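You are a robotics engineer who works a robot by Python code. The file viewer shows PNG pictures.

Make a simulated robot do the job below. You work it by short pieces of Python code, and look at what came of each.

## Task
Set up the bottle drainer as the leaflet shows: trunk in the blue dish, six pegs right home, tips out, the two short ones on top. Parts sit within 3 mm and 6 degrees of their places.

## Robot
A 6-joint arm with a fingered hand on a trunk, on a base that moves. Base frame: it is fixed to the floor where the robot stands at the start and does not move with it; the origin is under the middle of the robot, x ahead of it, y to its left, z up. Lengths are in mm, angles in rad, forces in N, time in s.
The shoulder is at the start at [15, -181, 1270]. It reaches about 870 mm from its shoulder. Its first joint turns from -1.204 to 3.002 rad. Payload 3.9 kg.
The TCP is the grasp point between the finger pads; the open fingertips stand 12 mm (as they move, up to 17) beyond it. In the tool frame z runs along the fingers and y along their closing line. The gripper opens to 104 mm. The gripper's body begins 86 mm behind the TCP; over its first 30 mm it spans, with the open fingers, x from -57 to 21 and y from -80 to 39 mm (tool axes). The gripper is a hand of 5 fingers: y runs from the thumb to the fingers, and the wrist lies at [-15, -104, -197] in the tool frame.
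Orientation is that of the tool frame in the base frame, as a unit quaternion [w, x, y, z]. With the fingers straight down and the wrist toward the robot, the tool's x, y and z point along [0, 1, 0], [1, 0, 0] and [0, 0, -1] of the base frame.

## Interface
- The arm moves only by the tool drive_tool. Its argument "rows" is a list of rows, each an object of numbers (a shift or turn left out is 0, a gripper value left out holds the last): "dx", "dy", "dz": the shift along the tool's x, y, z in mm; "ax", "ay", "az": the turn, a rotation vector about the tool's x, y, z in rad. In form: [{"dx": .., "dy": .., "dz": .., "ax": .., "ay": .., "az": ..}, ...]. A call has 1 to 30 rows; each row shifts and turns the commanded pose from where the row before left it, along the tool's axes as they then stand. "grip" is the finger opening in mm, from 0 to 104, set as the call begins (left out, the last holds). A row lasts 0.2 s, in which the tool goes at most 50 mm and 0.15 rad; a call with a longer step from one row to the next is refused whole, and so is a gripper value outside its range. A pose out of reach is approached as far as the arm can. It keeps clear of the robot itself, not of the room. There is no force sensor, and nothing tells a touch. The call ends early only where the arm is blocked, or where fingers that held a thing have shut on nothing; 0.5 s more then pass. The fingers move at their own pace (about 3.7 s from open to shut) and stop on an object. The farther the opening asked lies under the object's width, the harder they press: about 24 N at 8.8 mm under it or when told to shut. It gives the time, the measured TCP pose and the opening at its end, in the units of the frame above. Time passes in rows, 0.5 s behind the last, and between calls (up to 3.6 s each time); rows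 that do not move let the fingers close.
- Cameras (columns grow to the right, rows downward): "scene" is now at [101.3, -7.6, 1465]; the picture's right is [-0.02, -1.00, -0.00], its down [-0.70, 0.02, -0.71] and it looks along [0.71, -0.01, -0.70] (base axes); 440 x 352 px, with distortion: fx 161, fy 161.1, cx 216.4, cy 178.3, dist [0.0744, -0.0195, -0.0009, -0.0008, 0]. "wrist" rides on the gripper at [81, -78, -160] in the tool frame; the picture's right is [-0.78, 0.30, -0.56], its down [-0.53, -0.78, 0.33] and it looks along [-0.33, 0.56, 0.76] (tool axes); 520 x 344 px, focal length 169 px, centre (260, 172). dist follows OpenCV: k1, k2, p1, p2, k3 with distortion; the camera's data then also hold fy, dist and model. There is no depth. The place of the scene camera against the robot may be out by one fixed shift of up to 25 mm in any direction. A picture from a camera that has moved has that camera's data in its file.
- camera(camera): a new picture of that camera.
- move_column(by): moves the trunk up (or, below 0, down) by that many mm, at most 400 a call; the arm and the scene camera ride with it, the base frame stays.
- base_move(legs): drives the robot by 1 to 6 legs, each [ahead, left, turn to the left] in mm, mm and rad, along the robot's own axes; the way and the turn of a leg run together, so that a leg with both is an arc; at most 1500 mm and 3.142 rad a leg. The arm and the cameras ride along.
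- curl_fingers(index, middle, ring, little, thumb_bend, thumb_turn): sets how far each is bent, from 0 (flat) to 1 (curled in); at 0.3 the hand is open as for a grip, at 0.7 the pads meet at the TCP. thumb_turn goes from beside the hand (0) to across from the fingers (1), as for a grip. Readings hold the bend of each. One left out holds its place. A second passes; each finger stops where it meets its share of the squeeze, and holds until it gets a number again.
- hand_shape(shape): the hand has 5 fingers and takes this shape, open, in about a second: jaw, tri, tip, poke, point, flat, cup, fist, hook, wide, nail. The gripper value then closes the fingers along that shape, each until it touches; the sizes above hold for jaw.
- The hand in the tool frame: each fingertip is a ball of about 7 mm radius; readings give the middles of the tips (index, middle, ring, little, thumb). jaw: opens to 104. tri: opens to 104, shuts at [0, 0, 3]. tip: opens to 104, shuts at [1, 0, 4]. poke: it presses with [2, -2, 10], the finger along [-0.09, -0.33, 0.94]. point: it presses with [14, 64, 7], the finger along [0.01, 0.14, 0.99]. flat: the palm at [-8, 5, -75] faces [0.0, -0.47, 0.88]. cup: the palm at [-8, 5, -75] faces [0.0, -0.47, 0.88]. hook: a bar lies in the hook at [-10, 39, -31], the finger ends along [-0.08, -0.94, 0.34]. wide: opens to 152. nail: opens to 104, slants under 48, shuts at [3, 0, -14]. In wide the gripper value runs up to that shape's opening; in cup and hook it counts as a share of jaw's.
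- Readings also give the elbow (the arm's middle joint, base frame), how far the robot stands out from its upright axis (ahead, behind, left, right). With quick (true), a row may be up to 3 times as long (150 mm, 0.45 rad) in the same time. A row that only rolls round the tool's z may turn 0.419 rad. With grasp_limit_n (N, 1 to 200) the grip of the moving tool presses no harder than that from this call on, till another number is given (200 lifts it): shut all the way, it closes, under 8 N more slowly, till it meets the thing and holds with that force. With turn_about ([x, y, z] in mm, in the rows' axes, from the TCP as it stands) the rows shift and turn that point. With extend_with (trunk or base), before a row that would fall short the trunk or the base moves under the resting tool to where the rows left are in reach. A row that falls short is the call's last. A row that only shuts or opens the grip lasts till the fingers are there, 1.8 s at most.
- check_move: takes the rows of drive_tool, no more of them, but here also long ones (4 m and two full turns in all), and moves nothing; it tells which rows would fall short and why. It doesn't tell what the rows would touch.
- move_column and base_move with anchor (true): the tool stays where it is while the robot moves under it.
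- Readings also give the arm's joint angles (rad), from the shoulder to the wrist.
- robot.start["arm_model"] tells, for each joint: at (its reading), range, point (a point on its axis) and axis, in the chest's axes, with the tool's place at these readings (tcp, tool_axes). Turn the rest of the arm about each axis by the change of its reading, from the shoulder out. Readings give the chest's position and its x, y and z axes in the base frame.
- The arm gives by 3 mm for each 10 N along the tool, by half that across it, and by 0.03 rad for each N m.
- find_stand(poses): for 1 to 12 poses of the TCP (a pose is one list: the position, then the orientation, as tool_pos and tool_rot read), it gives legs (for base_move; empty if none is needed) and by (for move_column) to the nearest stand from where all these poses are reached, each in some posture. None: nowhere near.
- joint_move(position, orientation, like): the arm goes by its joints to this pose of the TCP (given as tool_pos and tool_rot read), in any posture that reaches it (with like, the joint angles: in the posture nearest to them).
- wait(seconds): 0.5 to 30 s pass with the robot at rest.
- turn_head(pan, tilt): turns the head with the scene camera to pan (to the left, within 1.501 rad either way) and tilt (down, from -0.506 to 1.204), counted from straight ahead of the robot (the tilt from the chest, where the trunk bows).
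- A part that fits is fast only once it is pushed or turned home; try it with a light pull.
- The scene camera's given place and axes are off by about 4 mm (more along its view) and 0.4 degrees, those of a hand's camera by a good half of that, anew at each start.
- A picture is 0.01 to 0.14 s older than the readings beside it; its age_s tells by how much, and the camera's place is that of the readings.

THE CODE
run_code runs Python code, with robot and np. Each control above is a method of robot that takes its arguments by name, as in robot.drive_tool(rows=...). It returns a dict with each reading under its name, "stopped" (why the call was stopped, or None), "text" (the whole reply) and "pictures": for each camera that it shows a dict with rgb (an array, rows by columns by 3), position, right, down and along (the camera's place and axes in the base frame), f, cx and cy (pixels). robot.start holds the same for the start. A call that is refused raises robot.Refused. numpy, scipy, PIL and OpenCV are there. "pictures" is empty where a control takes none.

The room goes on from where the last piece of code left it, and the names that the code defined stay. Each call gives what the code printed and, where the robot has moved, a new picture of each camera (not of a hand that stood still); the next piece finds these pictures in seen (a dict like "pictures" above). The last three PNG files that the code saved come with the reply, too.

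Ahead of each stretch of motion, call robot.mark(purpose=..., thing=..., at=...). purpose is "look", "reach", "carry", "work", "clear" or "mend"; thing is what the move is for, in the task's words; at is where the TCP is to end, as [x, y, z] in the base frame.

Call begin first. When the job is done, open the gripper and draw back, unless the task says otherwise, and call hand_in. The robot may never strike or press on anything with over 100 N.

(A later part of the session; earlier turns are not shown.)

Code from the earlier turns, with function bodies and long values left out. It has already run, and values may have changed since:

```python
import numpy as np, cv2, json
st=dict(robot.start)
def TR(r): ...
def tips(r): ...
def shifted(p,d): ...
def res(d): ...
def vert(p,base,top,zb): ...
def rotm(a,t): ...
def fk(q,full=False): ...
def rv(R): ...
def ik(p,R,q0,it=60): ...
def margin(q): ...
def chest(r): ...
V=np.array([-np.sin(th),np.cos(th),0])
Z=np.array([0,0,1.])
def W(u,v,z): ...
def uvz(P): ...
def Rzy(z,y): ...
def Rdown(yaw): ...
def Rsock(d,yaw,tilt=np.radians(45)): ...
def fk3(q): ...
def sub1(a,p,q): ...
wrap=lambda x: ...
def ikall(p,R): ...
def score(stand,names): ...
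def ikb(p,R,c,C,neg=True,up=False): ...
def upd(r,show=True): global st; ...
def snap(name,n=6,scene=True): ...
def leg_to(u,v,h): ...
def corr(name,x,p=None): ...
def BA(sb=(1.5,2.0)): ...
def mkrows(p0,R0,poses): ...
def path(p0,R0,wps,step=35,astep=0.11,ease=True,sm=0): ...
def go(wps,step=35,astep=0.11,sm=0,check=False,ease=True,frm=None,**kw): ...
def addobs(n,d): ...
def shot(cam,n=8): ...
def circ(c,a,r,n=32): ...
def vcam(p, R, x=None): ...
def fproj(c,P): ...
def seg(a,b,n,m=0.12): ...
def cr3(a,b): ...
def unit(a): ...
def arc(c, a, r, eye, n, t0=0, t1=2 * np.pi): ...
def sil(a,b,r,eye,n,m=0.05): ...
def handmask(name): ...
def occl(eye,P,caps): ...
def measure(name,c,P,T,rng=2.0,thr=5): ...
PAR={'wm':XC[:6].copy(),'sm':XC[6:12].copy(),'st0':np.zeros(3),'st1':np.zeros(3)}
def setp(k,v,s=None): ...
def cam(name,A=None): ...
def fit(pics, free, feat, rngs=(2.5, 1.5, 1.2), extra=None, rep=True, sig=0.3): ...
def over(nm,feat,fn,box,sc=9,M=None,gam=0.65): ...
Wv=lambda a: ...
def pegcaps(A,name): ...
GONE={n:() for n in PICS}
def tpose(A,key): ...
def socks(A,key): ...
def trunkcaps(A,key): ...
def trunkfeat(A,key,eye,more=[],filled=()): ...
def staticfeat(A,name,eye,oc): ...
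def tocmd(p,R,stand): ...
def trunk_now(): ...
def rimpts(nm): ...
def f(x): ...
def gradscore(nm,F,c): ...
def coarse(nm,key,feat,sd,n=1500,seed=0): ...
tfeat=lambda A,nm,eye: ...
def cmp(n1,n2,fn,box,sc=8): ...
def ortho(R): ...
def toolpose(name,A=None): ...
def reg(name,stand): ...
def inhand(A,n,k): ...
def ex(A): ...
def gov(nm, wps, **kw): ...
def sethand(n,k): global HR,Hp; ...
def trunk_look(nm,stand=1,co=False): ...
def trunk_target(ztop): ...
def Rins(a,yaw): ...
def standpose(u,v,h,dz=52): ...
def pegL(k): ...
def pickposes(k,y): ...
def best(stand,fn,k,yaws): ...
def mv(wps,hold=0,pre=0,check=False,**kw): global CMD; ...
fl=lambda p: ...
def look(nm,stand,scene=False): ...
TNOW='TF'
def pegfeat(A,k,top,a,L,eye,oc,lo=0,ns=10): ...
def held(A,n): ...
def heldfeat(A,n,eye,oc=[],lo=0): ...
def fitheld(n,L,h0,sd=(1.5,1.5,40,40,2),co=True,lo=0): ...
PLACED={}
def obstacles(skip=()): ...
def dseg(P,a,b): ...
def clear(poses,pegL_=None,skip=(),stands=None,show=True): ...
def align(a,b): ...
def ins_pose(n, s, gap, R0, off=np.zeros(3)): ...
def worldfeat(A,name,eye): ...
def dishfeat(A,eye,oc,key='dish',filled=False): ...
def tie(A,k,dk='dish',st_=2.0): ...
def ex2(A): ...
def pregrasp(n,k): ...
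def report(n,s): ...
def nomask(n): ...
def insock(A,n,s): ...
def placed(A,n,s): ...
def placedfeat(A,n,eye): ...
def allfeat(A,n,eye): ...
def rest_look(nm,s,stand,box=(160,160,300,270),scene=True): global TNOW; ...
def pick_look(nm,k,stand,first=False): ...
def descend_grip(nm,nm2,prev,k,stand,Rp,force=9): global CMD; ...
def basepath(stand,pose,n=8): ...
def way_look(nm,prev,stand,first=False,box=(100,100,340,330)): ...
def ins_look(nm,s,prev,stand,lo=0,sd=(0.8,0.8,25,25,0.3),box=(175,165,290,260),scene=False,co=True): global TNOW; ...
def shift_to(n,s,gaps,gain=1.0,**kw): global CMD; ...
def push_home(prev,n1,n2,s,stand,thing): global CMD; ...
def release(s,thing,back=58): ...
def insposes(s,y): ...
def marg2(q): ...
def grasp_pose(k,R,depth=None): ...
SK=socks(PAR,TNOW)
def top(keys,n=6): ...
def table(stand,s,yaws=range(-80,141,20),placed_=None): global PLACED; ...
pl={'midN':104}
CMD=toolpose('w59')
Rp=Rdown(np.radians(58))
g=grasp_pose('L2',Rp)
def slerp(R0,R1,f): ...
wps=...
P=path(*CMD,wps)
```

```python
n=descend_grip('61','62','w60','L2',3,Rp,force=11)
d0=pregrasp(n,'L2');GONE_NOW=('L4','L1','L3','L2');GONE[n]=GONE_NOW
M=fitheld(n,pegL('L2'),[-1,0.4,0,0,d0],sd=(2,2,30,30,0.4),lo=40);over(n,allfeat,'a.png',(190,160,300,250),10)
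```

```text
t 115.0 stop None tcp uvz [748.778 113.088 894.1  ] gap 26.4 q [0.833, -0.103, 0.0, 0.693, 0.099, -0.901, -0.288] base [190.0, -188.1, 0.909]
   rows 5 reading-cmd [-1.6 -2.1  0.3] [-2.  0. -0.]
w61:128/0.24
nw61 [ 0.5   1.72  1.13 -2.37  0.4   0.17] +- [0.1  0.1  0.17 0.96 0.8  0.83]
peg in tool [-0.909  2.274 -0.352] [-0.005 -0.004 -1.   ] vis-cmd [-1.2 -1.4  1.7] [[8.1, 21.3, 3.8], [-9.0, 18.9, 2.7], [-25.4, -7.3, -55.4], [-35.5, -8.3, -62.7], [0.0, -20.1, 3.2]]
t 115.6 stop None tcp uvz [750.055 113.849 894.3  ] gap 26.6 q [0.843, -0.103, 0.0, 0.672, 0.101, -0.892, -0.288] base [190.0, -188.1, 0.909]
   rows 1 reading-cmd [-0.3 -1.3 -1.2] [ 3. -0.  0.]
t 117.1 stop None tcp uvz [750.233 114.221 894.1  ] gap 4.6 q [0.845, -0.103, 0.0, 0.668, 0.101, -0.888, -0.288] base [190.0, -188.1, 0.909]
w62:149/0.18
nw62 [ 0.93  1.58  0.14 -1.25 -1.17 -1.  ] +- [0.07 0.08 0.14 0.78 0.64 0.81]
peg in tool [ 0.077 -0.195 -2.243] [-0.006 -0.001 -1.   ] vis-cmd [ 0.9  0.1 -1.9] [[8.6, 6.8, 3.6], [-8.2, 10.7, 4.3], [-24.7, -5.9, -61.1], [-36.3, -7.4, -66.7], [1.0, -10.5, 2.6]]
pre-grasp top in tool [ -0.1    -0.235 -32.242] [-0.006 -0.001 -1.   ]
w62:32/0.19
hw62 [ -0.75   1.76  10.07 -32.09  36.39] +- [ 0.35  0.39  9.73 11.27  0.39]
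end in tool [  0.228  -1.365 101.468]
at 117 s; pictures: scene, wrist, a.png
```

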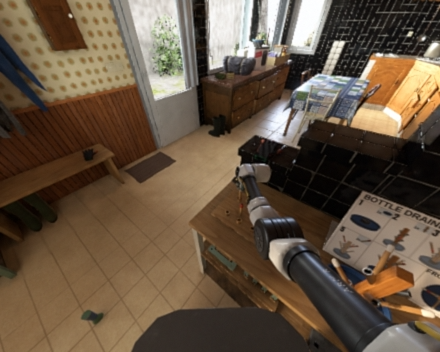

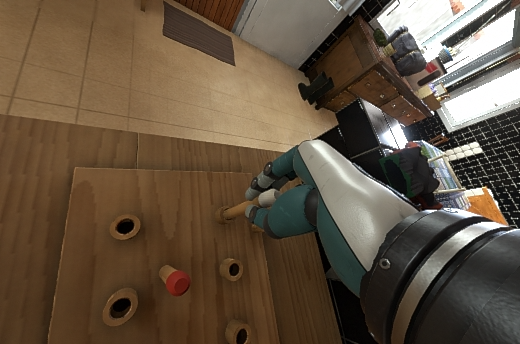

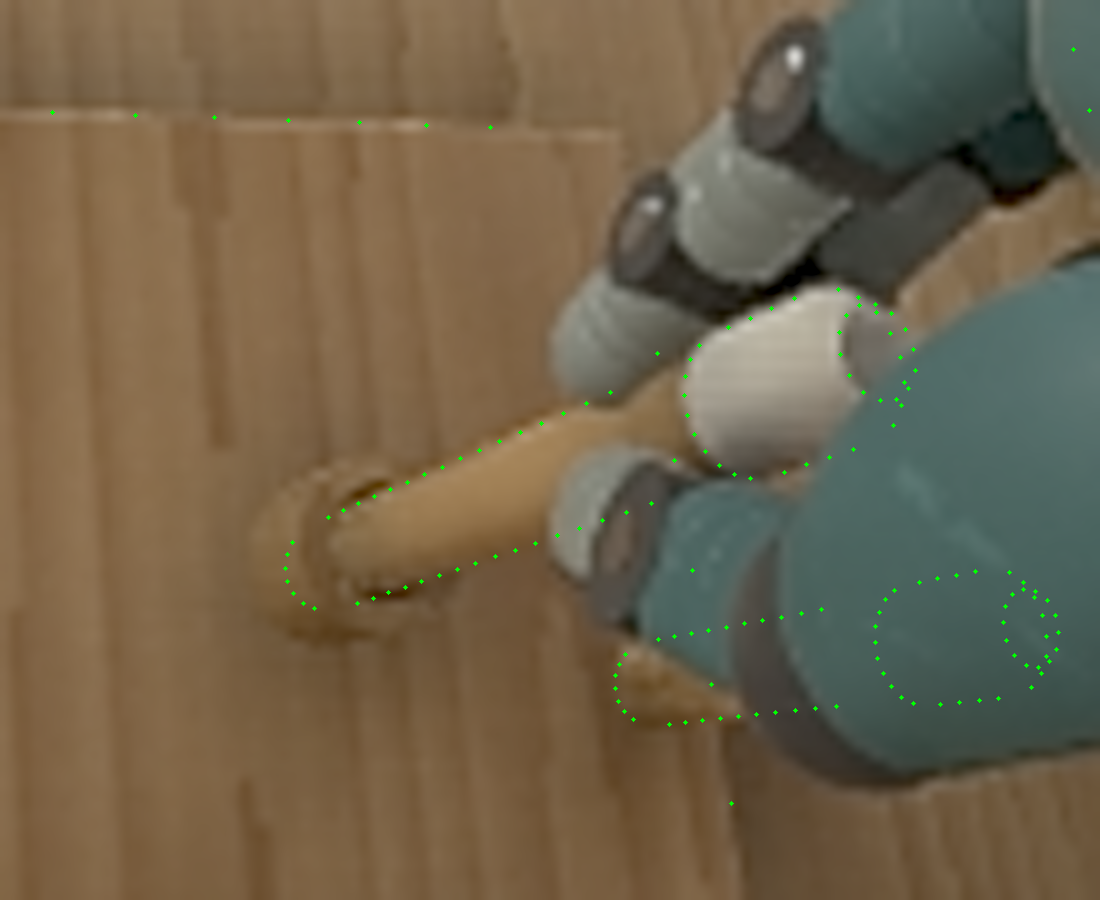

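```python
c=cam('w59',PAR)
for px in[(68,283),(76,299),(135,283),(147,328),(108,107),(72,42)]:
    d=c['along']+c['right']*(px[0]-260)/169+c['down']*(px[1]-172)/169;print(px,uvz(c['position']-d*c['position'][2]/d[2]).round())
for sd_ in[(100,200,-0.2,77),(110,190,-0.17,77),(120,220,-0.2,77)]:
    table(sd_,'midN');table(sd_,'S2');table(sd_,'topL',placed_=pl)
for sd_,s,ys in[((100,200,-0.2,77),'midN',(-20,0,20,40)),((145,50,0.2,77),'topR',(-60,-40,-20)),((145,50,0.2,77),'topL',(-40,20,60))]:
    for y in ys: print(sd_,s,y,[np.round(ikb(p,R,*standpose(*sd_)),2) for p,R in insposes(s,np.radians(y))])
print([j['range'] for j in robot.start['arm_model']['joints']] if 'joints' in robot.start['arm_model'] else robot.start['arm_model'])
```

```text
(68, 283) [-728. -563.    0.]
(76, 299) [-683. -680.    0.]
(135, 283) [-267. -696.    0.]
(147, 328) [-236. -986.    0.]
(108, 107) [-257.  678.    0.]
(72, 42) [-483. 1417.    0.]
(100, 200, -0.2, 77) midN -80:51/0.49  -60:45/0.42  -40:42/0.40  -20:40/0.43  0:42/0.49  20:40/0.17  40:41/-1.00  60:44/-1.00  80:49/-1.00  100:54/-1.00  120:53/-1.00  140:48/-1.00
(100, 200, -0.2, 77) S2 -80:52/-0.09  -60:52/-0.11  -40:52/-0.09  -20:52/-0.03  0:52/0.05  20:52/0.14  40:52/0.21  60:52/0.26  80:52/-1.00  100:52/-1.00  120:52/-1.00  140:52/-1.00
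(100, 200, -0.2, 77) topL -80:16/0.45  -60:15/0.50  -40:17/0.58  -20:21/0.67  0:27/0.65  20:32/0.53  40:26/0.38  60:21/0.23  80:17/0.09  100:17/-1.00  120:19/-1.00  140:24/-1.00
(110, 190, -0.17, 77) midN -80:51/0.30  -60:45/0.20  -40:42/0.20  -20:40/0.00  0:42/0.11  20:40/0.39  40:41/-1.00  60:44/-1.00  80:49/-1.00  100:54/-1.00  120:53/-1.00  140:48/-1.00
(110, 190, -0.17, 77) S2 -80:52/-0.10  -60:52/-0.11  -40:52/-0.10  -20:52/-0.04  0:52/0.05  20:52/0.14  40:52/0.22  60:52/0.26  80:52/-1.00  100:52/-1.00  120:52/-1.00  140:52/-1.00
(110, 190, -0.17, 77) topL -80:16/0.47  -60:15/0.53  -40:17/0.61  -20:21/0.69  0:27/0.62  20:32/0.50  40:26/0.35  60:21/0.19  80:17/0.05  100:17/-1.00  120:19/-1.00  140:24/-1.00
(120, 220, -0.2, 77) midN -80:51/0.37  -60:45/0.31  -40:42/0.32  -20:40/0.38  0:42/0.43  20:40/-1.00  40:41/-1.00  60:44/-1.00  80:49/-1.00  100:54/-1.00  120:53/-1.00  140:48/-1.00
(120, 220, -0.2, 77) S2 -80:52/-0.08  -60:52/-0.10  -40:52/-0.07  -20:52/-0.00  0:52/0.09  20:52/0.18  40:52/0.25  60:52/0.29  80:52/-0.08  100:52/-1.00  120:52/-1.00  140:52/-1.00
(120, 220, -0.2, 77) topL -80:16/0.50  -60:15/0.57  -40:17/0.65  -20:21/0.73  0:27/0.66  20:32/0.54  40:26/0.39  60:21/0.22  80:17/0.10  100:17/-1.00  120:19/-1.00  140:24/-1.00
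(100, 200, -0.2, 77) midN -20 [array([ 0.14,  0.84,  0.  ,  1.28,  1.66, -0.3 , -0.59]), array([-0.12,  1.07,  0.  ,  1.49,  1.78, -0.13, -0.44])]
(100, 200, -0.2, 77) midN 0 [array([ 0.29,  0.82,  0.  ,  1.04,  2.06, -0.62, -1.34]), array([ 0.04,  1.01,  0.  ,  1.29,  2.3 , -0.47, -1.32])]
(100, 200, -0.2, 77) midN 20 [array([ 0.59,  0.78,  0.  ,  0.67,  1.99, -1.02, -1.75]), array([ 0.28,  0.95,  0.  ,  1.04,  2.19, -0.87, -1.61])]
Traceback (most recent call last):
  File "code96", line 7, in <module>
    for y in ys: print(sd_,s,y,[np.round(ikb(p,R,*standpose(*sd_)),2) for p,R in insposes(s,np.radians(y))])
                                ~~~~~~~~^^^^^^^^^^^^^^^^^^^^^^^^^^^^^
TypeError: unsupported operand type(s) for *: 'NoneType' and 'float'
at 117 s; pictures: none, as the robot has not moved
```

```python
def qs(sd_,s,ys):
    for y in ys:
        o=[ikb(p,R,*standpose(*sd_),up=None) for p,R in (insposes if s in SK else pickposes)(s,np.radians(y))];print(sd_,s,y,[None if q is None else list(np.round(q,2)) for q in o])
np.set_printoptions(legacy='1.25') if int(np.__version__[0])>=2 else None
qs((145,50,-0.3,77),'midN',(20,40,60));qs((145,50,0.2,77),'topR',(-60,-40,-20,0));qs((145,50,0.2,77),'topL',(-60,-40,20,60))
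qs((100,100,-0.1,77),'midN',(40,60));qs((100,100,-0.1,77),'S2',(40,60,70));qs((100,100,-0.1,77),'topL',(-20,0,20))
print(robot.start['arm_model'])
```

```text
(145, 50, -0.3, 77) midN 20 [[-0.03, 0.77, 0.0, 1.67, 1.78, -0.55, -1.24], [-0.25, 1.05, 0.0, 1.84, 2.15, -0.33, -1.38]]
(145, 50, -0.3, 77) midN 40 [[0.1, 0.75, 0.0, 1.55, 1.83, -0.85, -1.57], [-0.1, 0.99, 0.0, 1.72, 2.08, -0.68, -1.6]]
(145, 50, -0.3, 77) midN 60 [[0.24, 0.73, 0.0, 1.44, 1.75, -1.15, -1.81], [0.08, 0.93, 0.0, 1.63, 1.94, -1.02, -1.77]]
(145, 50, 0.2, 77) topR -60 [[0.08, 1.23, 0.0, 1.16, 1.4, -1.28, 0.93], [0.39, 1.2, 0.0, 0.96, 1.26, -1.49, 0.78]]
(145, 50, 0.2, 77) topR -40 [[-0.07, 1.29, 0.0, 1.13, 1.72, -1.03, 0.49], [0.26, 1.25, 0.0, 0.91, 1.55, -1.29, 0.39]]
(145, 50, 0.2, 77) topR -20 [[0.05, 1.21, 0.0, 0.96, 1.89, -1.07, -0.03], [0.49, 1.17, 0.0, 0.66, 1.61, -1.36, -0.12]]
(145, 50, 0.2, 77) topR 0 [[0.59, 1.07, 0.0, 0.46, 1.71, -1.41, -0.6], None]
(145, 50, 0.2, 77) topL -60 [[-0.01, 0.39, 0.0, 2.06, -0.91, -1.73, 0.86], [0.07, 0.28, 0.0, 2.17, -1.03, -1.77, 0.66]]
(145, 50, 0.2, 77) topL -40 [[-0.11, 0.54, 0.0, 2.16, -0.64, -1.67, 0.67], [-0.02, 0.42, 0.0, 2.28, -0.74, -1.76, 0.47]]
(145, 50, 0.2, 77) topL 20 [[-0.46, 1.4, 0.0, 2.2, 0.36, -1.23, 0.53], [-0.46, 1.59, 0.0, 2.32, 0.46, -1.3, 0.69]]
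(145, 50, 0.2, 77) topL 60 [[-0.09, 1.15, 0.0, 2.0, 0.87, -1.43, -0.57], [-0.48, 1.82, 0.0, 2.12, 1.09, -0.92, -0.11]]
(100, 100, -0.1, 77) midN 40 [[0.01, 0.96, 0.0, 1.31, 2.25, -0.77, -1.86], [-0.93, 1.71, 0.0, 1.51, -2.28, -0.8, -3.01]]
(100, 100, -0.1, 77) midN 60 [[0.2, 0.92, 0.0, 1.17, 2.03, -1.09, -2.02], [-0.11, 1.17, 0.0, 1.39, 2.39, -0.9, -2.1]]
(100, 100, -0.1, 77) S2 40 [[0.52, -0.27, 0.0, 1.23, 0.19, -1.27, -0.73], [0.52, -0.31, 0.0, 1.44, 0.14, -1.48, -0.69]]
(100, 100, -0.1, 77) S2 60 [[0.65, -0.22, 0.0, 1.02, 0.39, -1.35, -1.06], [0.64, -0.24, 0.0, 1.27, 0.35, -1.57, -0.97]]
(100, 100, -0.1, 77) S2 70 [[0.75, -0.2, 0.0, 0.86, 0.46, -1.38, -1.24], [0.71, -0.22, 0.0, 1.15, 0.43, -1.61, -1.12]]
(100, 100, -0.1, 77) topL -20 [[0.32, 0.24, 0.0, 1.82, -0.46, -1.29, -0.03], [0.35, 0.15, 0.0, 1.95, -0.52, -1.42, -0.14]]
(100, 100, -0.1, 77) topL 0 [[0.34, 0.33, 0.0, 1.83, -0.16, -1.36, -0.35], [0.38, 0.25, 0.0, 1.96, -0.23, -1.52, -0.42]]
(100, 100, -0.1, 77) topL 20 [[0.41, 0.39, 0.0, 1.77, 0.09, -1.47, -0.67], [0.45, 0.32, 0.0, 1.9, 0.02, -1.64, -0.7]]
{'at': [0.02461, 1.44513, 0.0, 2.14379, 1.09502, -1.10724, 0.64385], 'range': [[-1.15192, 2.96706], [-0.40143, 2.56563], [0.0, 0.0], [0.03491, 2.51327], [-2.86234, 2.86234], [-2.00713, 2.00713], [-3.00197, 3.00197]], 'point': [[39.6, -106.6, 1.5], [39.6, -176.3, 1.8], [39.9, -274.9, -10.3], [70.4, -504.8, -37.6], [168.0, -477.5, -31.9], [370.0, -415.8, 9.2], [403.9, -416.1, -34.1]], 'axis': [[-0.0001, -1.0, 0.0039], [-0.9997, 0.0, -0.0249], [0.0, 0.0, 0.0], [-0.0247, -0.1214, 0.9923], [0.8383, 0.5382, 0.0867], [0.4728, -0.797, 0.3759], [0.6176, -0.0046, -0.7865]], 'slides': [False, False, False, False, False, False, False], 'tcp': [478.3, -402.0, -186.0], 'tool_axes': [[-0.0008, 1.0, -0.0065], [0.9998, 0.001, 0.0199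], [0.0199, -0.0065, -0.9998]]}
at 117 s; pictures: none, as the robot has not moved
```

```python
res=[]
for u in(125,148):
  for v in(20,50,80,110):
    for h in(0.08,0.12,0.16,0.2,0.24):
      for dz in (77,40):
        k=(u,v,h,dz);r=[best(k,insposes,'topL',np.radians([-50,-40,-30,-20,-10,0])),best(k,insposes,'topR',np.radians([-60,-50,-40,-30,-20])),best(k,pickposes,'S1',np.radians([20,30,40,50])),best(k,pickposes,'S2',np.radians([40,50,60,70]))]
        res.append((min(a[0] for a in r),k,r))
for r in sorted(res,reverse=True)[:10]: print(r)
CMD=toolpose('w62');Rp=CMD[1]
w1=[(CMD[0]+Z*42,Rp)];w2=[(CMD[0]+Z*125,Rp),(W(640,70,1050),Rdown(np.radians(70)))]
P=path(*CMD,w1+w2);clear(P,128)
P,ss=basepath((145,60,-0.3),w2[-1]);clear(P,128,stands=ss);print([uvz(p[0]).round() for p in P]);print([uvz(s[0]).round() for s in ss],leg_to(145,60,-0.3))
```

```text
(0.26, (148, 50, 0.16, 77), [(0.3, -50), (0.35, -60), (0.26, 40), (0.31, 70)])
(0.25, (148, 50, 0.2, 77), [(0.25, -50), (0.25, -60), (0.3, 40), (0.34, 60)])
(0.25, (125, 50, 0.2, 77), [(0.28, -50), (0.31, -60), (0.25, 20), (0.35, 70)])
(0.24, (148, 50, 0.16, 40), [(0.24, -50), (0.29, -60), (0.29, 50), (0.26, 60)])
(0.24, (125, 50, 0.16, 40), [(0.27, -50), (0.32, -50), (0.24, 30), (0.3, 60)])
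(0.23, (148, 50, 0.12, 40), [(0.26, -50), (0.35, -50), (0.24, 50), (0.23, 60)])
(0.23, (125, 20, 0.2, 40), [(0.26, -50), (0.25, -60), (0.23, 30), (0.27, 70)])
(0.22, (148, 20, 0.16, 40), [(0.23, -50), (0.22, -60), (0.24, 50), (0.23, 70)])
(0.22, (125, 50, 0.24, 77), [(0.22, -40), (0.28, -60), (0.3, 20), (0.4, 60)])
(0.21, (125, 50, 0.12, 40), [(0.33, -50), (0.28, -50), (0.21, 30), (0.25, 70)])
clear [((16, 0, 28), 'table'), ((43, 0, 16), 'S1'), ((59, 6, 28), 'S2'), ((163, 3, 5), 'wall'), ((213, 0, 34), 'plowL')] margins [0.36 0.36 0.35 0.35 0.35 0.33 0.31 0.23 0.19]
clear [((67, 0, 28), 'S2'), ((118, 7, 28), 'plowL'), ((156, 0, 28), 'table'), ((161, 0, 28), 'S1'), ((177, 7, 5), 'topL')] margins [0.19 0.19 0.19 0.19 0.19 0.19 0.19 0.19]
[array([ 657.,   39., 1050.]), array([ 669.,    6., 1050.]), array([ 678.,  -28., 1050.]), array([ 682.,  -63., 1050.]), array([ 681.,  -98., 1050.]), array([ 677., -133., 1050.]), array([ 668., -167., 1050.]), array([ 654., -200., 1050.])]
[array([ 109., -204., 1346.]), array([  95., -166., 1346.]), array([  86., -127., 1346.]), array([  83.,  -87., 1346.]), array([  84.,  -47., 1346.]), array([  91.,   -7., 1346.]), array([ 102.,   32., 1346.]), array([ 118.,   69., 1346.])] [55.94248893852244, 289.1859640051949, -1.0082871360206522]
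at 117 s; pictures: none, as the robot has not moved
```

```python
m,ax=SK['midN'];robot.mark(purpose='carry',thing='long peg',at=fl(m+ax*104))
w2=[(CMD[0]+Z*120,Rp),(W(630,30,1050),Rdown(np.radians(72)))]
P,ss=basepath((146,52,-0.3),w2[-1]);c1=clear(P,128,stands=ss);c2=clear(path(*CMD,w1+w2)[2:],128)
assert c1[0]>40 and c2[0]>25 and c2[1]>0.15
mv(w1,step=11,ease=False);mv(w2,sm=0.5)
upd(robot.base_move(legs=[leg_to(146,52,-0.3)]));CMD=TR(st)
n=way_look('63','w62',4,first=True,box=(60,100,400,344))
```

```text
clear [((86, 0, 28), 'S2'), ((92, 7, 28), 'plowL'), ((151, 7, 5), 'trunk'), ((153, 7, 5), 'topL'), ((156, 0, 28), 'table')] margins [0.13 0.13 0.13 0.13 0.13 0.13 0.13 0.13]
clear [((47, 0, 28), 'S1'), ((51, 4, 28), 'S2'), ((85, 0, 28), 'table'), ((163, 1, 5), 'wall'), ((198, 6, 34), 'plowL')] margins [0.35 0.35 0.35 0.35 0.26 0.17 0.13]
Traceback (most recent call last):
  File "code99", line 4, in <module>
    assert c1[0]>40 and c2[0]>25 and c2[1]>0.15
           ^^^^^^^^^^^^^^^^^^^^^^^^^^^^^^^^^^^^
AssertionError
at 117 s; pictures: none, as the robot has not moved
```

```python
w2=[(CMD[0]+Z*120,Rp),(W(645,55,1035),Rdown(np.radians(68)))]
P,ss=basepath((146,52,-0.3),w2[-1]);c1=clear(P,128,stands=ss);c2=clear(path(*CMD,w1+w2)[2:],128)
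assert c1[0]>40 and c2[0]>25 and c2[1]>0.15
mv(w1,step=11,ease=False);mv(w2,sm=0.5)
upd(robot.base_move(legs=[leg_to(146,52,-0.3)]));CMD=TR(st)
n=way_look('63','w62',4,first=True,box=(60,100,400,344))
```

```text
clear [((58, 0, 28), 'S2'), ((96, 7, 26), 'plowL'), ((142, 7, 28), 'table'), ((149, 7, 5), 'topL'), ((151, 7, 5), 'trunk')] margins [0.22 0.22 0.22 0.22 0.22 0.22 0.22 0.22]
clear [((47, 0, 28), 'S1'), ((47, 4, 28), 'S2'), ((87, 0, 28), 'table'), ((163, 0, 5), 'wall'), ((207, 4, 34), 'plowL')] margins [0.35 0.35 0.34 0.33 0.27 0.22]
t 118.4 stop None tcp uvz [750.7   113.003 934.3  ] gap 4.5 q [0.822, -0.108, 0.0, 0.846, 0.084, -1.044, -0.269] base [190.0, -188.1, 0.909]
   rows 4 reading-cmd [-0.6 -2.3 -1.3] [1. 2. 1.]
t 120.2 stop None tcp uvz [ 642.008   52.763 1035.8  ] gap 4.1 q [0.539, -0.204, 0.0, 1.698, 0.08, -1.649, -0.394] base [190.0, -188.1, 0.909]
   rows 7 reading-cmd [-3.  -2.2  0.8] [ 2.  4. -1.]
t 123.4 stop None tcp uvz [ 636.047 -224.821 1035.2  ] gap 4.1 q [0.541, -0.202, 0.0, 1.698, 0.084, -1.651, -0.394] base [129.1, 84.0, -0.111]
w63:50/0.28
hw63 [ -0.98   1.76  -4.56 -18.24  36.54] +- [0.21 0.23 2.3  2.34 0.38]
end in tool [ -1.426  -0.019 101.356]
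w63:472/0.20
nw63 [ 0.02 -0.02  0.89  0.19 -0.56  0.34] +- [0.59 0.59 0.08 0.35 0.44 1.57]
st4 [ 0.56 -0.53  1.34] +- [0.65 1.02 1.58]
tcp [ 637.205 -223.656 1035.05 ] [[8.6, 6.8, 3.6], [-8.2, 10.7, 4.3], [-25.0, -4.5, -65.9], [-37.0, -5.8, -69.9], [0.3, -10.2, 2.4]]
at 123 s; pictures: scene, wrist, a.png
```

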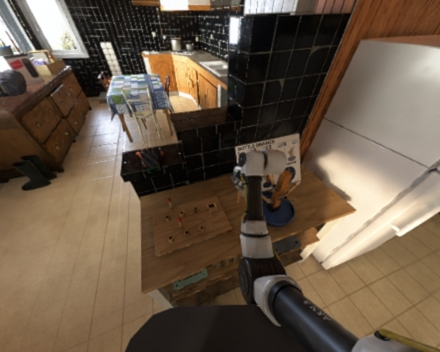

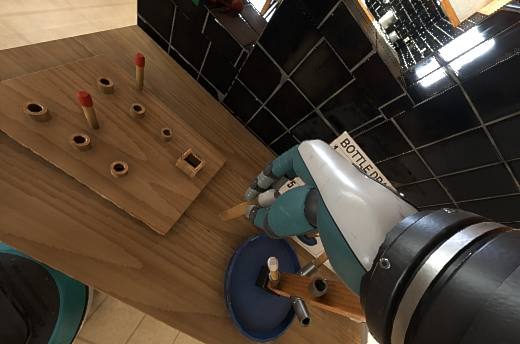

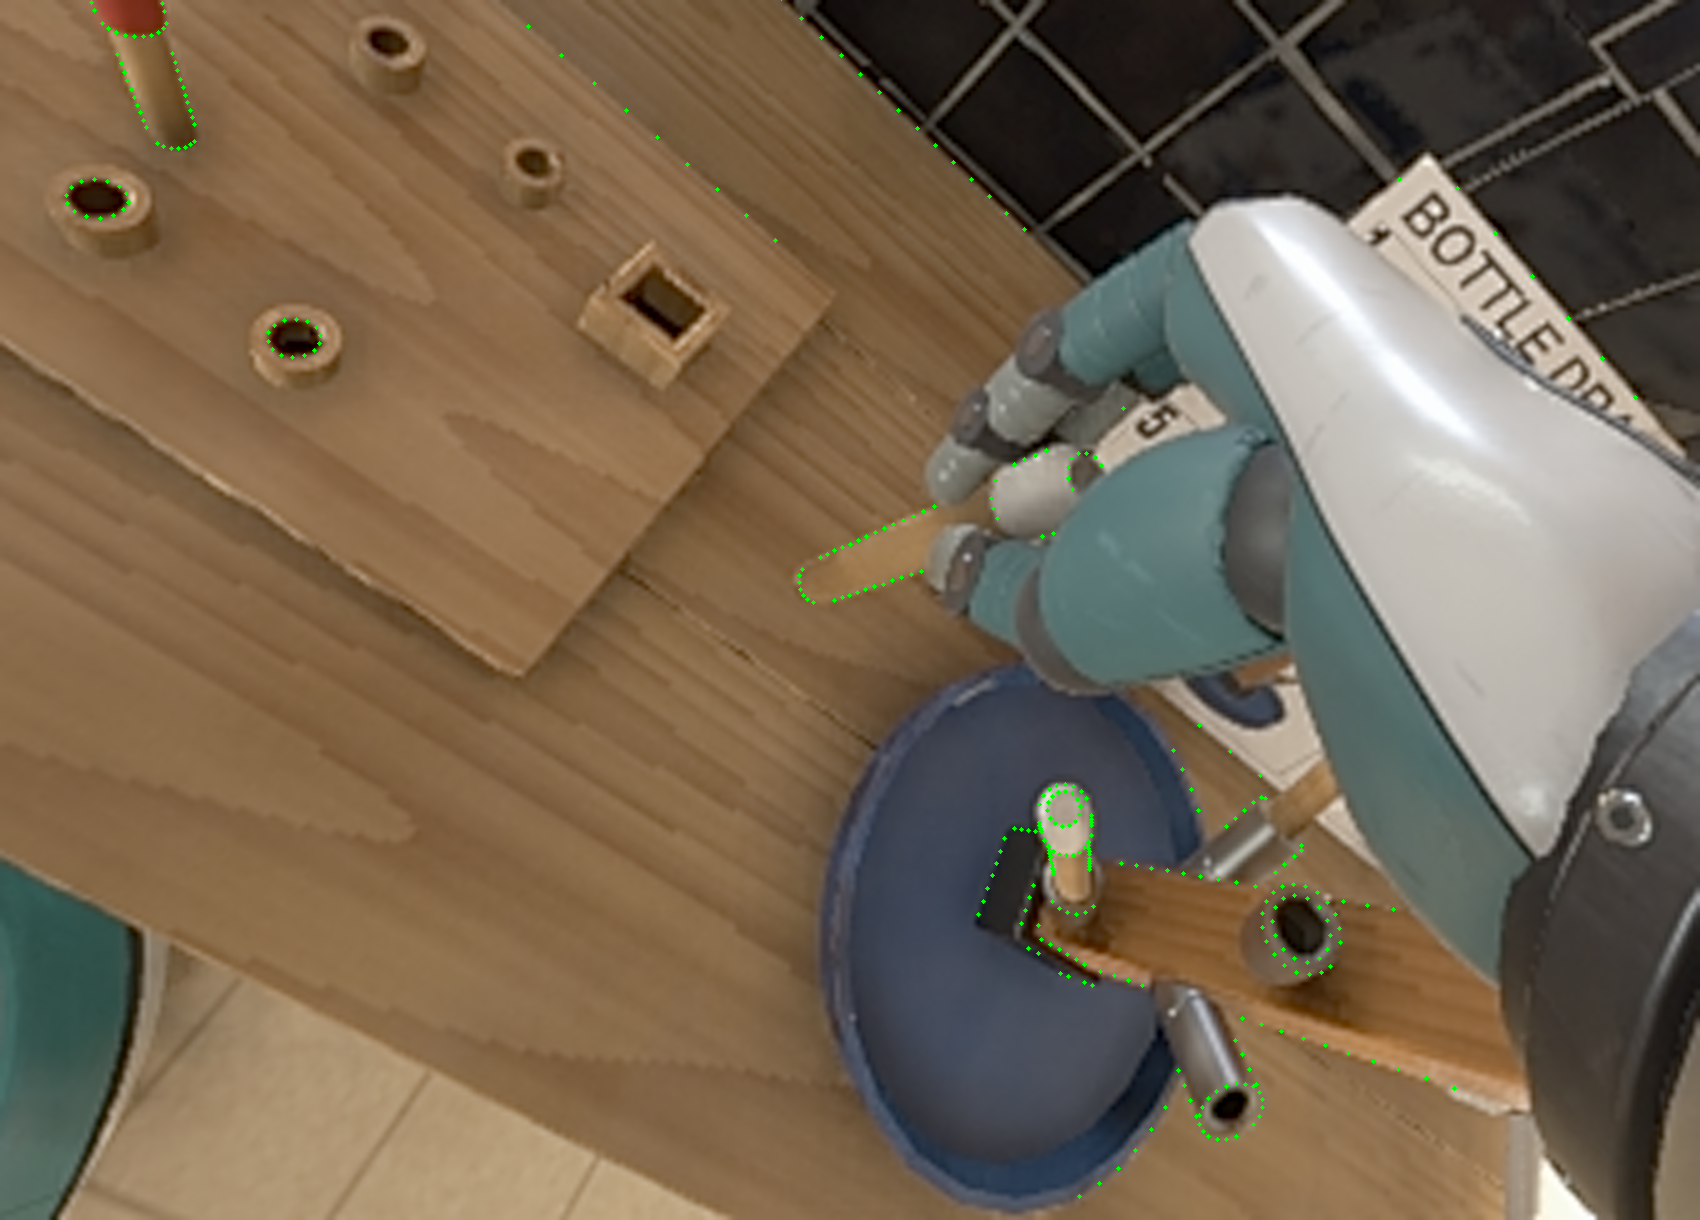

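```python
CMD=toolpose('w63');m,ax=socks(PAR,TNOW)['midN'];R0=Rins(ax,np.radians(50))
p1=ins_pose('w63','midN',42,R0);p2=ins_pose('w63','midN',14,R0);print(uvz(p1[0]),uvz(p2[0]))
wps=[(W(540,-265,1055),slerp(CMD[1],p1[1],0.3)),(W(488,-370,1062),slerp(CMD[1],p1[1],0.75)),p1,p2]
c=clear(path(*CMD,wps,step=30,sm=0.5)[:-2],128);mv(wps,sm=0.5,step=30,check=True)
assert c[0]>20 and c[1]>0.15
mv(wps,sm=0.5,step=30,hold=1)
g=ins_look('64','midN','w63',4,sd=(1.2,1.2,45,45,0.4),scene=True)
```

```text
[ 487.036 -447.072 1047.135] [ 504.957 -445.901 1025.653]
clear [((45, 10, 28), 'midN'), ((51, 10, 28), 'trunk'), ((57, 5, 28), 'plowL'), ((64, 10, 28), 'topL'), ((70, 10, 28), 'topR')] margins [0.22 0.23 0.28 0.29 0.27 0.29 0.34 0.4  0.42 0.44 0.49]
13 every row is in reach

t 126.7 stop None tcp uvz [ 501.757 -445.988 1026.1  ] gap 3.6 q [0.103, 1.005, 0.0, 1.59, 2.065, -0.96, -1.672] base [129.1, 84.0, -0.111]
   rows 14 reading-cmd [-3.2 -0.1  0.4] [1. 4. 2.]
w64:51/0.17
hw64 [-0.67  0.94  6.61 -6.66 36.64] +- [0.21 0.22 2.02 2.11 0.38]
end in tool [ -0.032   0.291 101.273]
w64:462/0.24
nw64 [-1.09  1.08  1.42 -0.14 -0.84 -1.38] +- [0.2  0.18 0.23 0.37 0.75 0.39]
T64 [ 625.99 -437.14 1055.06   -0.32    1.48   67.96] +- [0.38 0.23 0.19 1.11 1.71 2.08]
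hw64 [-0.67  0.94  6.61 -6.66 36.64] +- [0.21 0.22 2.02 2.11 0.38]
gap 16.73 lateral (tool xy) [3.35 0.98] axis err mrad [10. 14.] vis-cmd (tool) [ 1.8  0.6 -2.5] [-1.  2.  0.]
[[8.2, 7.2, 4.3], [-8.2, 10.7, 4.3]] [-0.1, -11.4, 2.9]
at 127 s; pictures: scene, wrist, a.png
```

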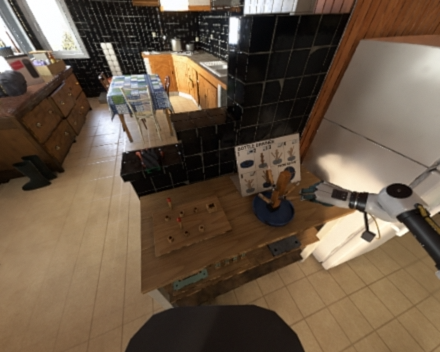

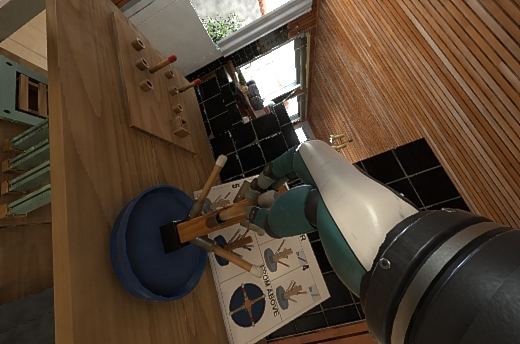

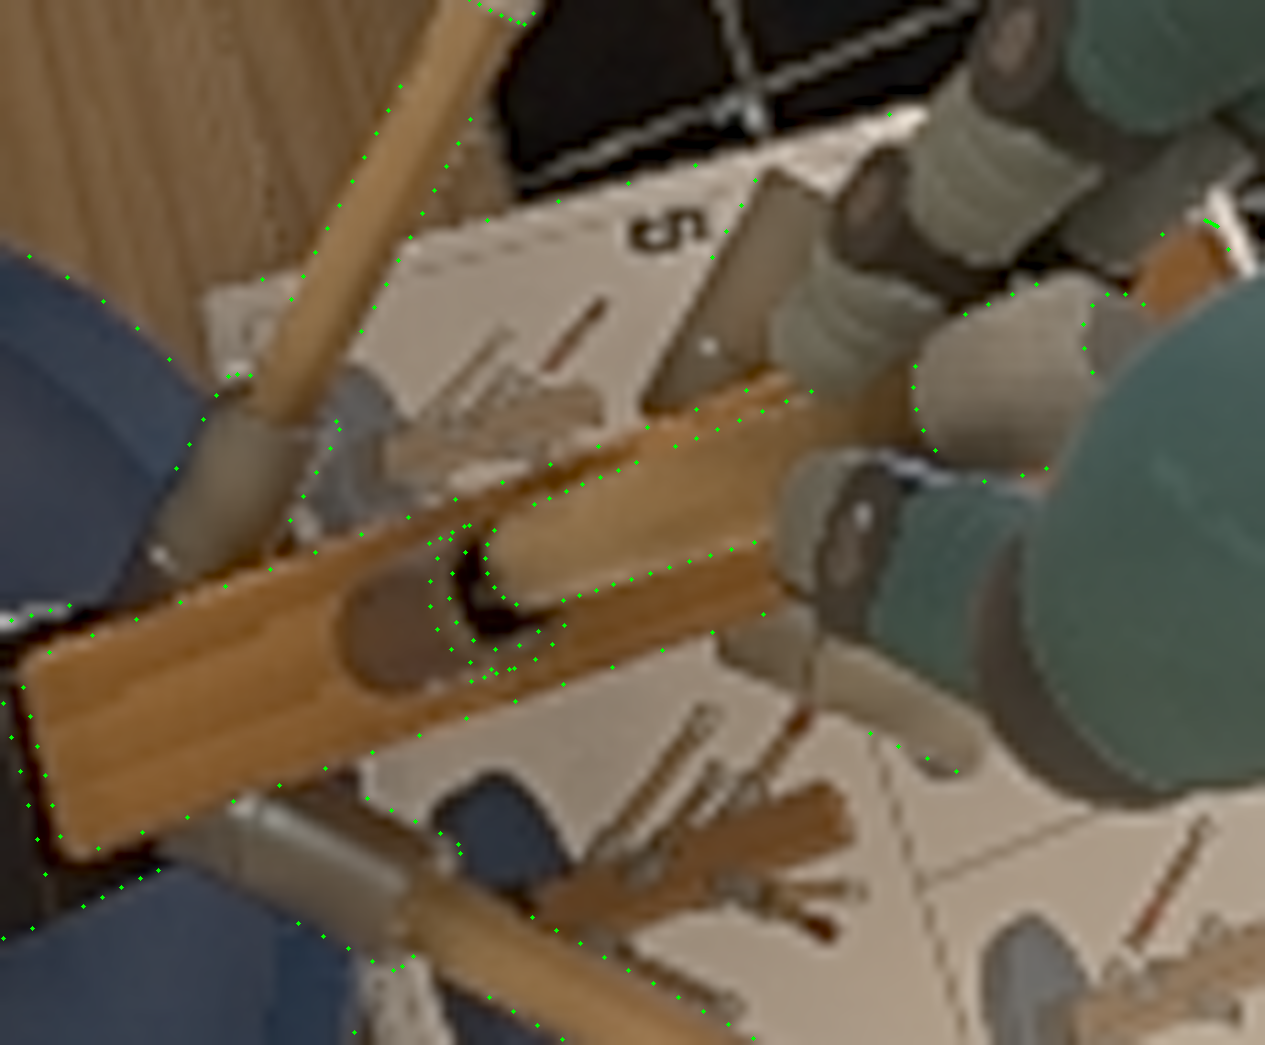

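```python
shift_to('w64','midN',[9,2.5],step=4,ease=False,hold=1)
g=ins_look('65','midN','w64',4)
```

```text
t 127.8 stop None tcp uvz [ 513.091 -446.457 1016.   ] gap 3.6 q [0.159, 0.937, 0.0, 1.541, 1.991, -1.009, -1.669] base [129.1, 84.0, -0.111]
   rows 5 reading-cmd [-0.1  0.3 -1.2] [-1.  3.  0.]
w65:52/0.12
hw65 [-0.63  0.94  6.91 -7.52 36.7 ] +- [0.17 0.18 1.91 2.02 0.29]
end in tool [  0.047   0.214 101.208]
w65:436/0.23
nw65 [-1.65  0.12  2.25  0.39 -1.26 -1.92] +- [0.2  0.17 0.22 0.38 0.75 0.39]
T65 [ 626.38 -437.07 1054.87   -1.84    2.28   60.37] +- [0.38 0.22 0.19 1.11 1.69 1.98]
hw65 [-0.63  0.94  6.91 -7.52 36.7 ] +- [0.17 0.18 1.91 2.02 0.29]
gap 2.86 lateral (tool xy) [-0.45 -0.48] axis err mrad [14. 18.] vis-cmd (tool) [-0.5 -0.1 -0. ] [0. 1. 1.]
[[8.2, 7.2, 4.3], [-8.2, 10.7, 4.3]] [-0.1, -11.4, 2.9]
at 128 s; pictures: scene, wrist, a.png
```

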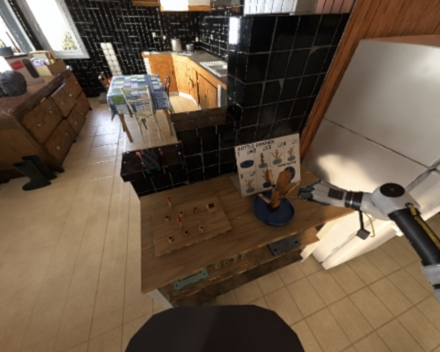

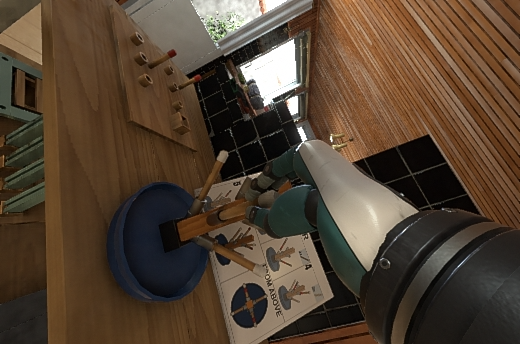

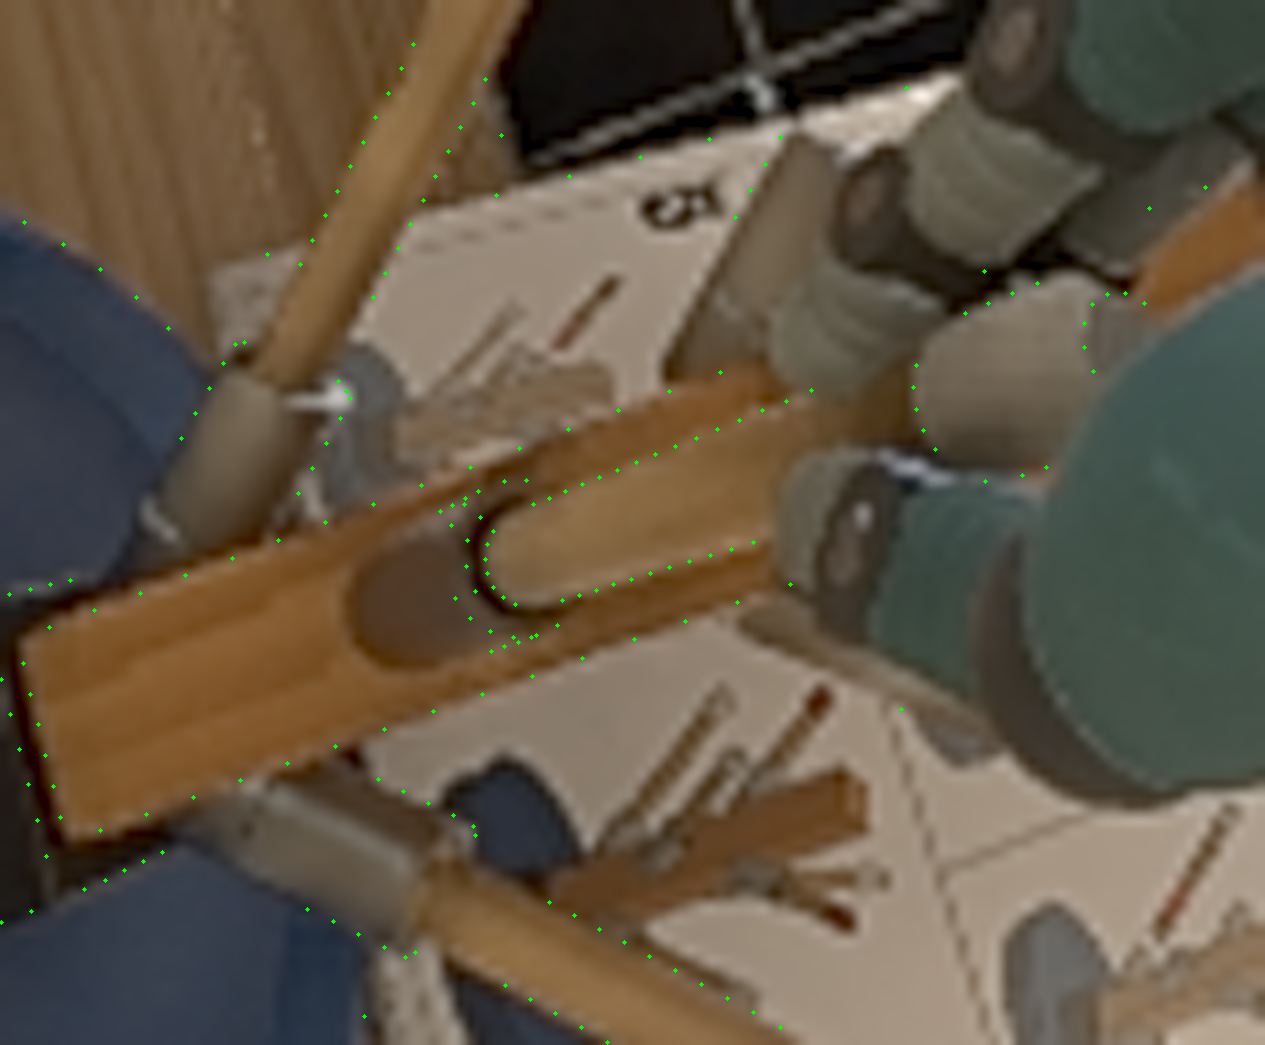

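```python
shift_to('w65','midN',[1.0,-3.3],gain=0.8,step=2.3,ease=False,hold=1)
g=ins_look('66','midN','w65',4,lo=12,sd=(0.6,0.6,12,12,2.5))
```

```text
t 128.7 stop None tcp uvz [ 518.19  -446.474 1013.6  ] gap 3.6 q [0.173, 0.913, 0.0, 1.527, 1.967, -1.019, -1.667] base [129.1, 84.0, -0.111]
   rows 4 reading-cmd [ 0.9 -0.   0.9] [-2.  2.  1.]
w66:44/0.16
hw66 [ -0.41   0.7   10.58 -12.68  36.8 ] +- [0.35 0.36 7.18 7.2  0.78]
end in tool [  0.619  -0.532 101.097]
w66:417/0.22
nw66 [-2.63 -0.15  0.53 -0.03  0.4  -2.34] +- [0.2  0.17 0.22 0.37 0.75 0.39]
T66 [ 626.24 -436.87 1054.93   -1.89    2.07   61.57] +- [0.4  0.23 0.19 1.18 1.79 2.29]
hw66 [ -0.41   0.7   10.57 -12.68  36.8 ] +- [0.35 0.36 7.18 7.2  0.78]
gap -3.17 lateral (tool xy) [ 0.73 -0.5 ] axis err mrad [17. 11.] vis-cmd (tool) [ 0.4  0.6 -0.1] [ 1. -0. -0.]
[[8.2, 7.2, 4.3], [-8.2, 10.7, 4.3]] [-0.1, -11.4, 2.9]
at 129 s; pictures: scene, wrist, a.png
```

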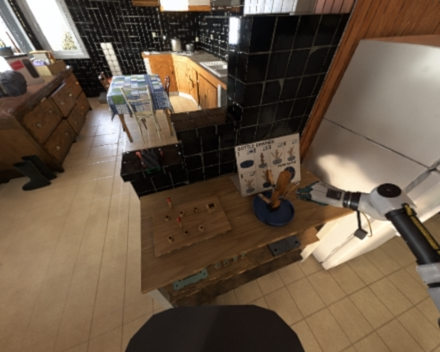

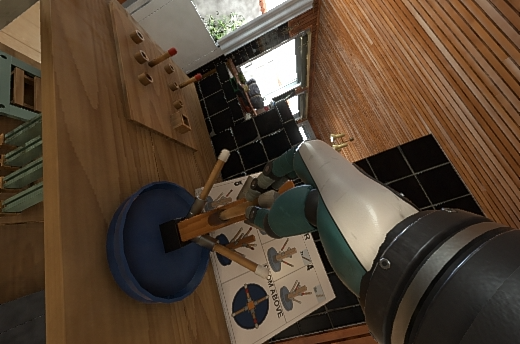

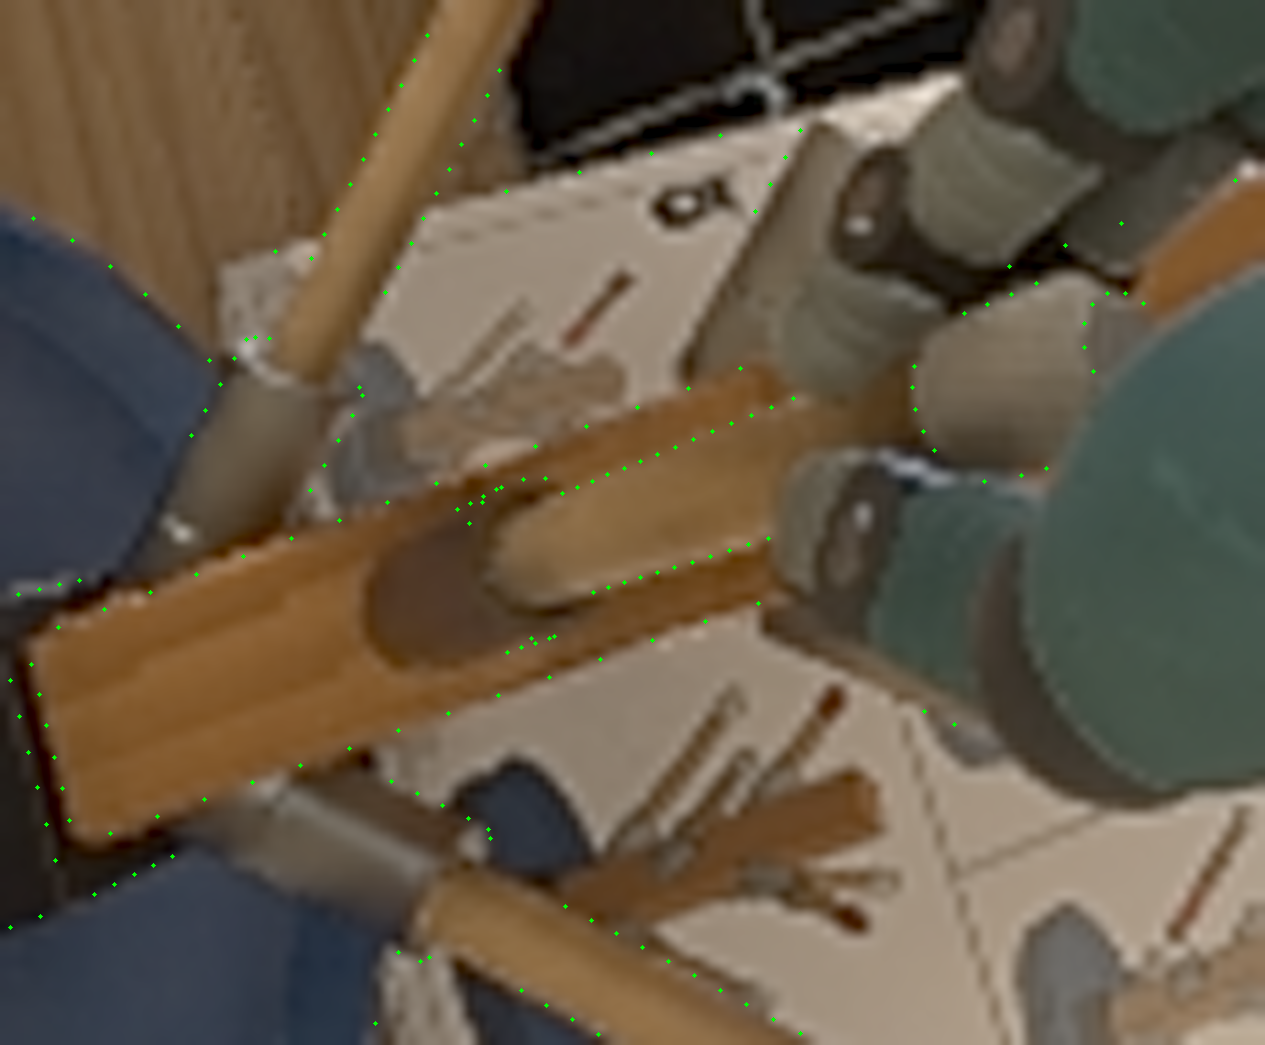

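```python
M=fit(['w66'],['nw66','T66','hw66'],allfeat,rngs=(1.2,1.0),extra=lambda A:np.r_[insock(A,'w66','midN'),tie(A,'T66',st_=3)],rep=False)
ok=push_home('w66','67','68','midN',4,'long peg');print(ok)
```

```text
t 129.6 stop None tcp uvz [ 523.249 -446.687 1005.4  ] gap 2.9 q [0.195, 0.88, 0.0, 1.499, 1.939, -1.04, -1.676] base [129.1, 84.0, -0.111]
   rows 3 reading-cmd [ 0.9 -1.2 -1.4] [-0.  1.  2.]
w67:42/0.18
hw67 [ -0.2    0.55  25.75 -18.17  36.68] +- [ 0.37  0.39 11.09 11.11  0.92]
end in tool [  2.304  -1.216 101.188]
w67:417/0.25
nw67 [-1.38  0.19  0.91 -1.48  1.7  -3.27] +- [0.19 0.17 0.22 0.38 0.79 0.38]
T67 [ 626.37 -436.57 1054.83   -3.61    2.78   62.62] +- [0.44 0.23 0.19 1.22 2.09 2.07]
hw67 [-0.29  0.67 11.98 -6.26 37.  ] +- [0.37 0.39 5.09 5.43 0.88]
gap -10.39 lateral (tool xy) [ 0.09 -0.16] axis err mrad [19. 18.] vis-cmd (tool) [-0.7 -0.2 -0.4] [ 0. -0. -0.]
[[8.2, 7.2, 4.3], [-8.2, 10.7, 4.3]] [-0.1, -11.4, 2.9]
t 131.5 stop None tcp uvz [ 535.266 -442.294  992.4  ] gap 3.9 q [0.223, 0.812, 0.0, 1.475, 1.847, -1.038, -1.682] base [129.1, 84.0, -0.111]
   rows 7 reading-cmd [-2.4  0.3  3.6] [-6. -3.  4.]
w68:40/0.25
hw68 [-0.37  0.55 16.36  0.04 38.07] +- [ 0.37  0.38 10.02 10.11  0.94]
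end in tool [ 1.199  0.555 99.829]
w68:417/0.26
nw68 [-3.23  0.52  0.98 -1.62  0.53 -3.1 ] +- [0.19 0.16 0.21 0.38 0.78 0.38]
T68 [ 628.41 -436.59 1055.08   -2.87    9.69   66.34] +- [0.42 0.24 0.18 1.19 2.02 2.18]
hw68 [-0.48  0.68  6.69  9.5  38.38] +- [0.36 0.38 5.98 6.29 0.92]
gap -27.90 lateral (tool xy) [0.06 0.3 ] axis err mrad [-18.  16.] vis-cmd (tool) [ 0.3 -0.3 -4.8] [ 2. -5. -4.]
[[9.7, 5.8, 3.8], [-8.9, 10.5, 3.4]] [-0.5, -10.1, 2.4]
True
at 131 s; pictures: scene, wrist, a.png
```

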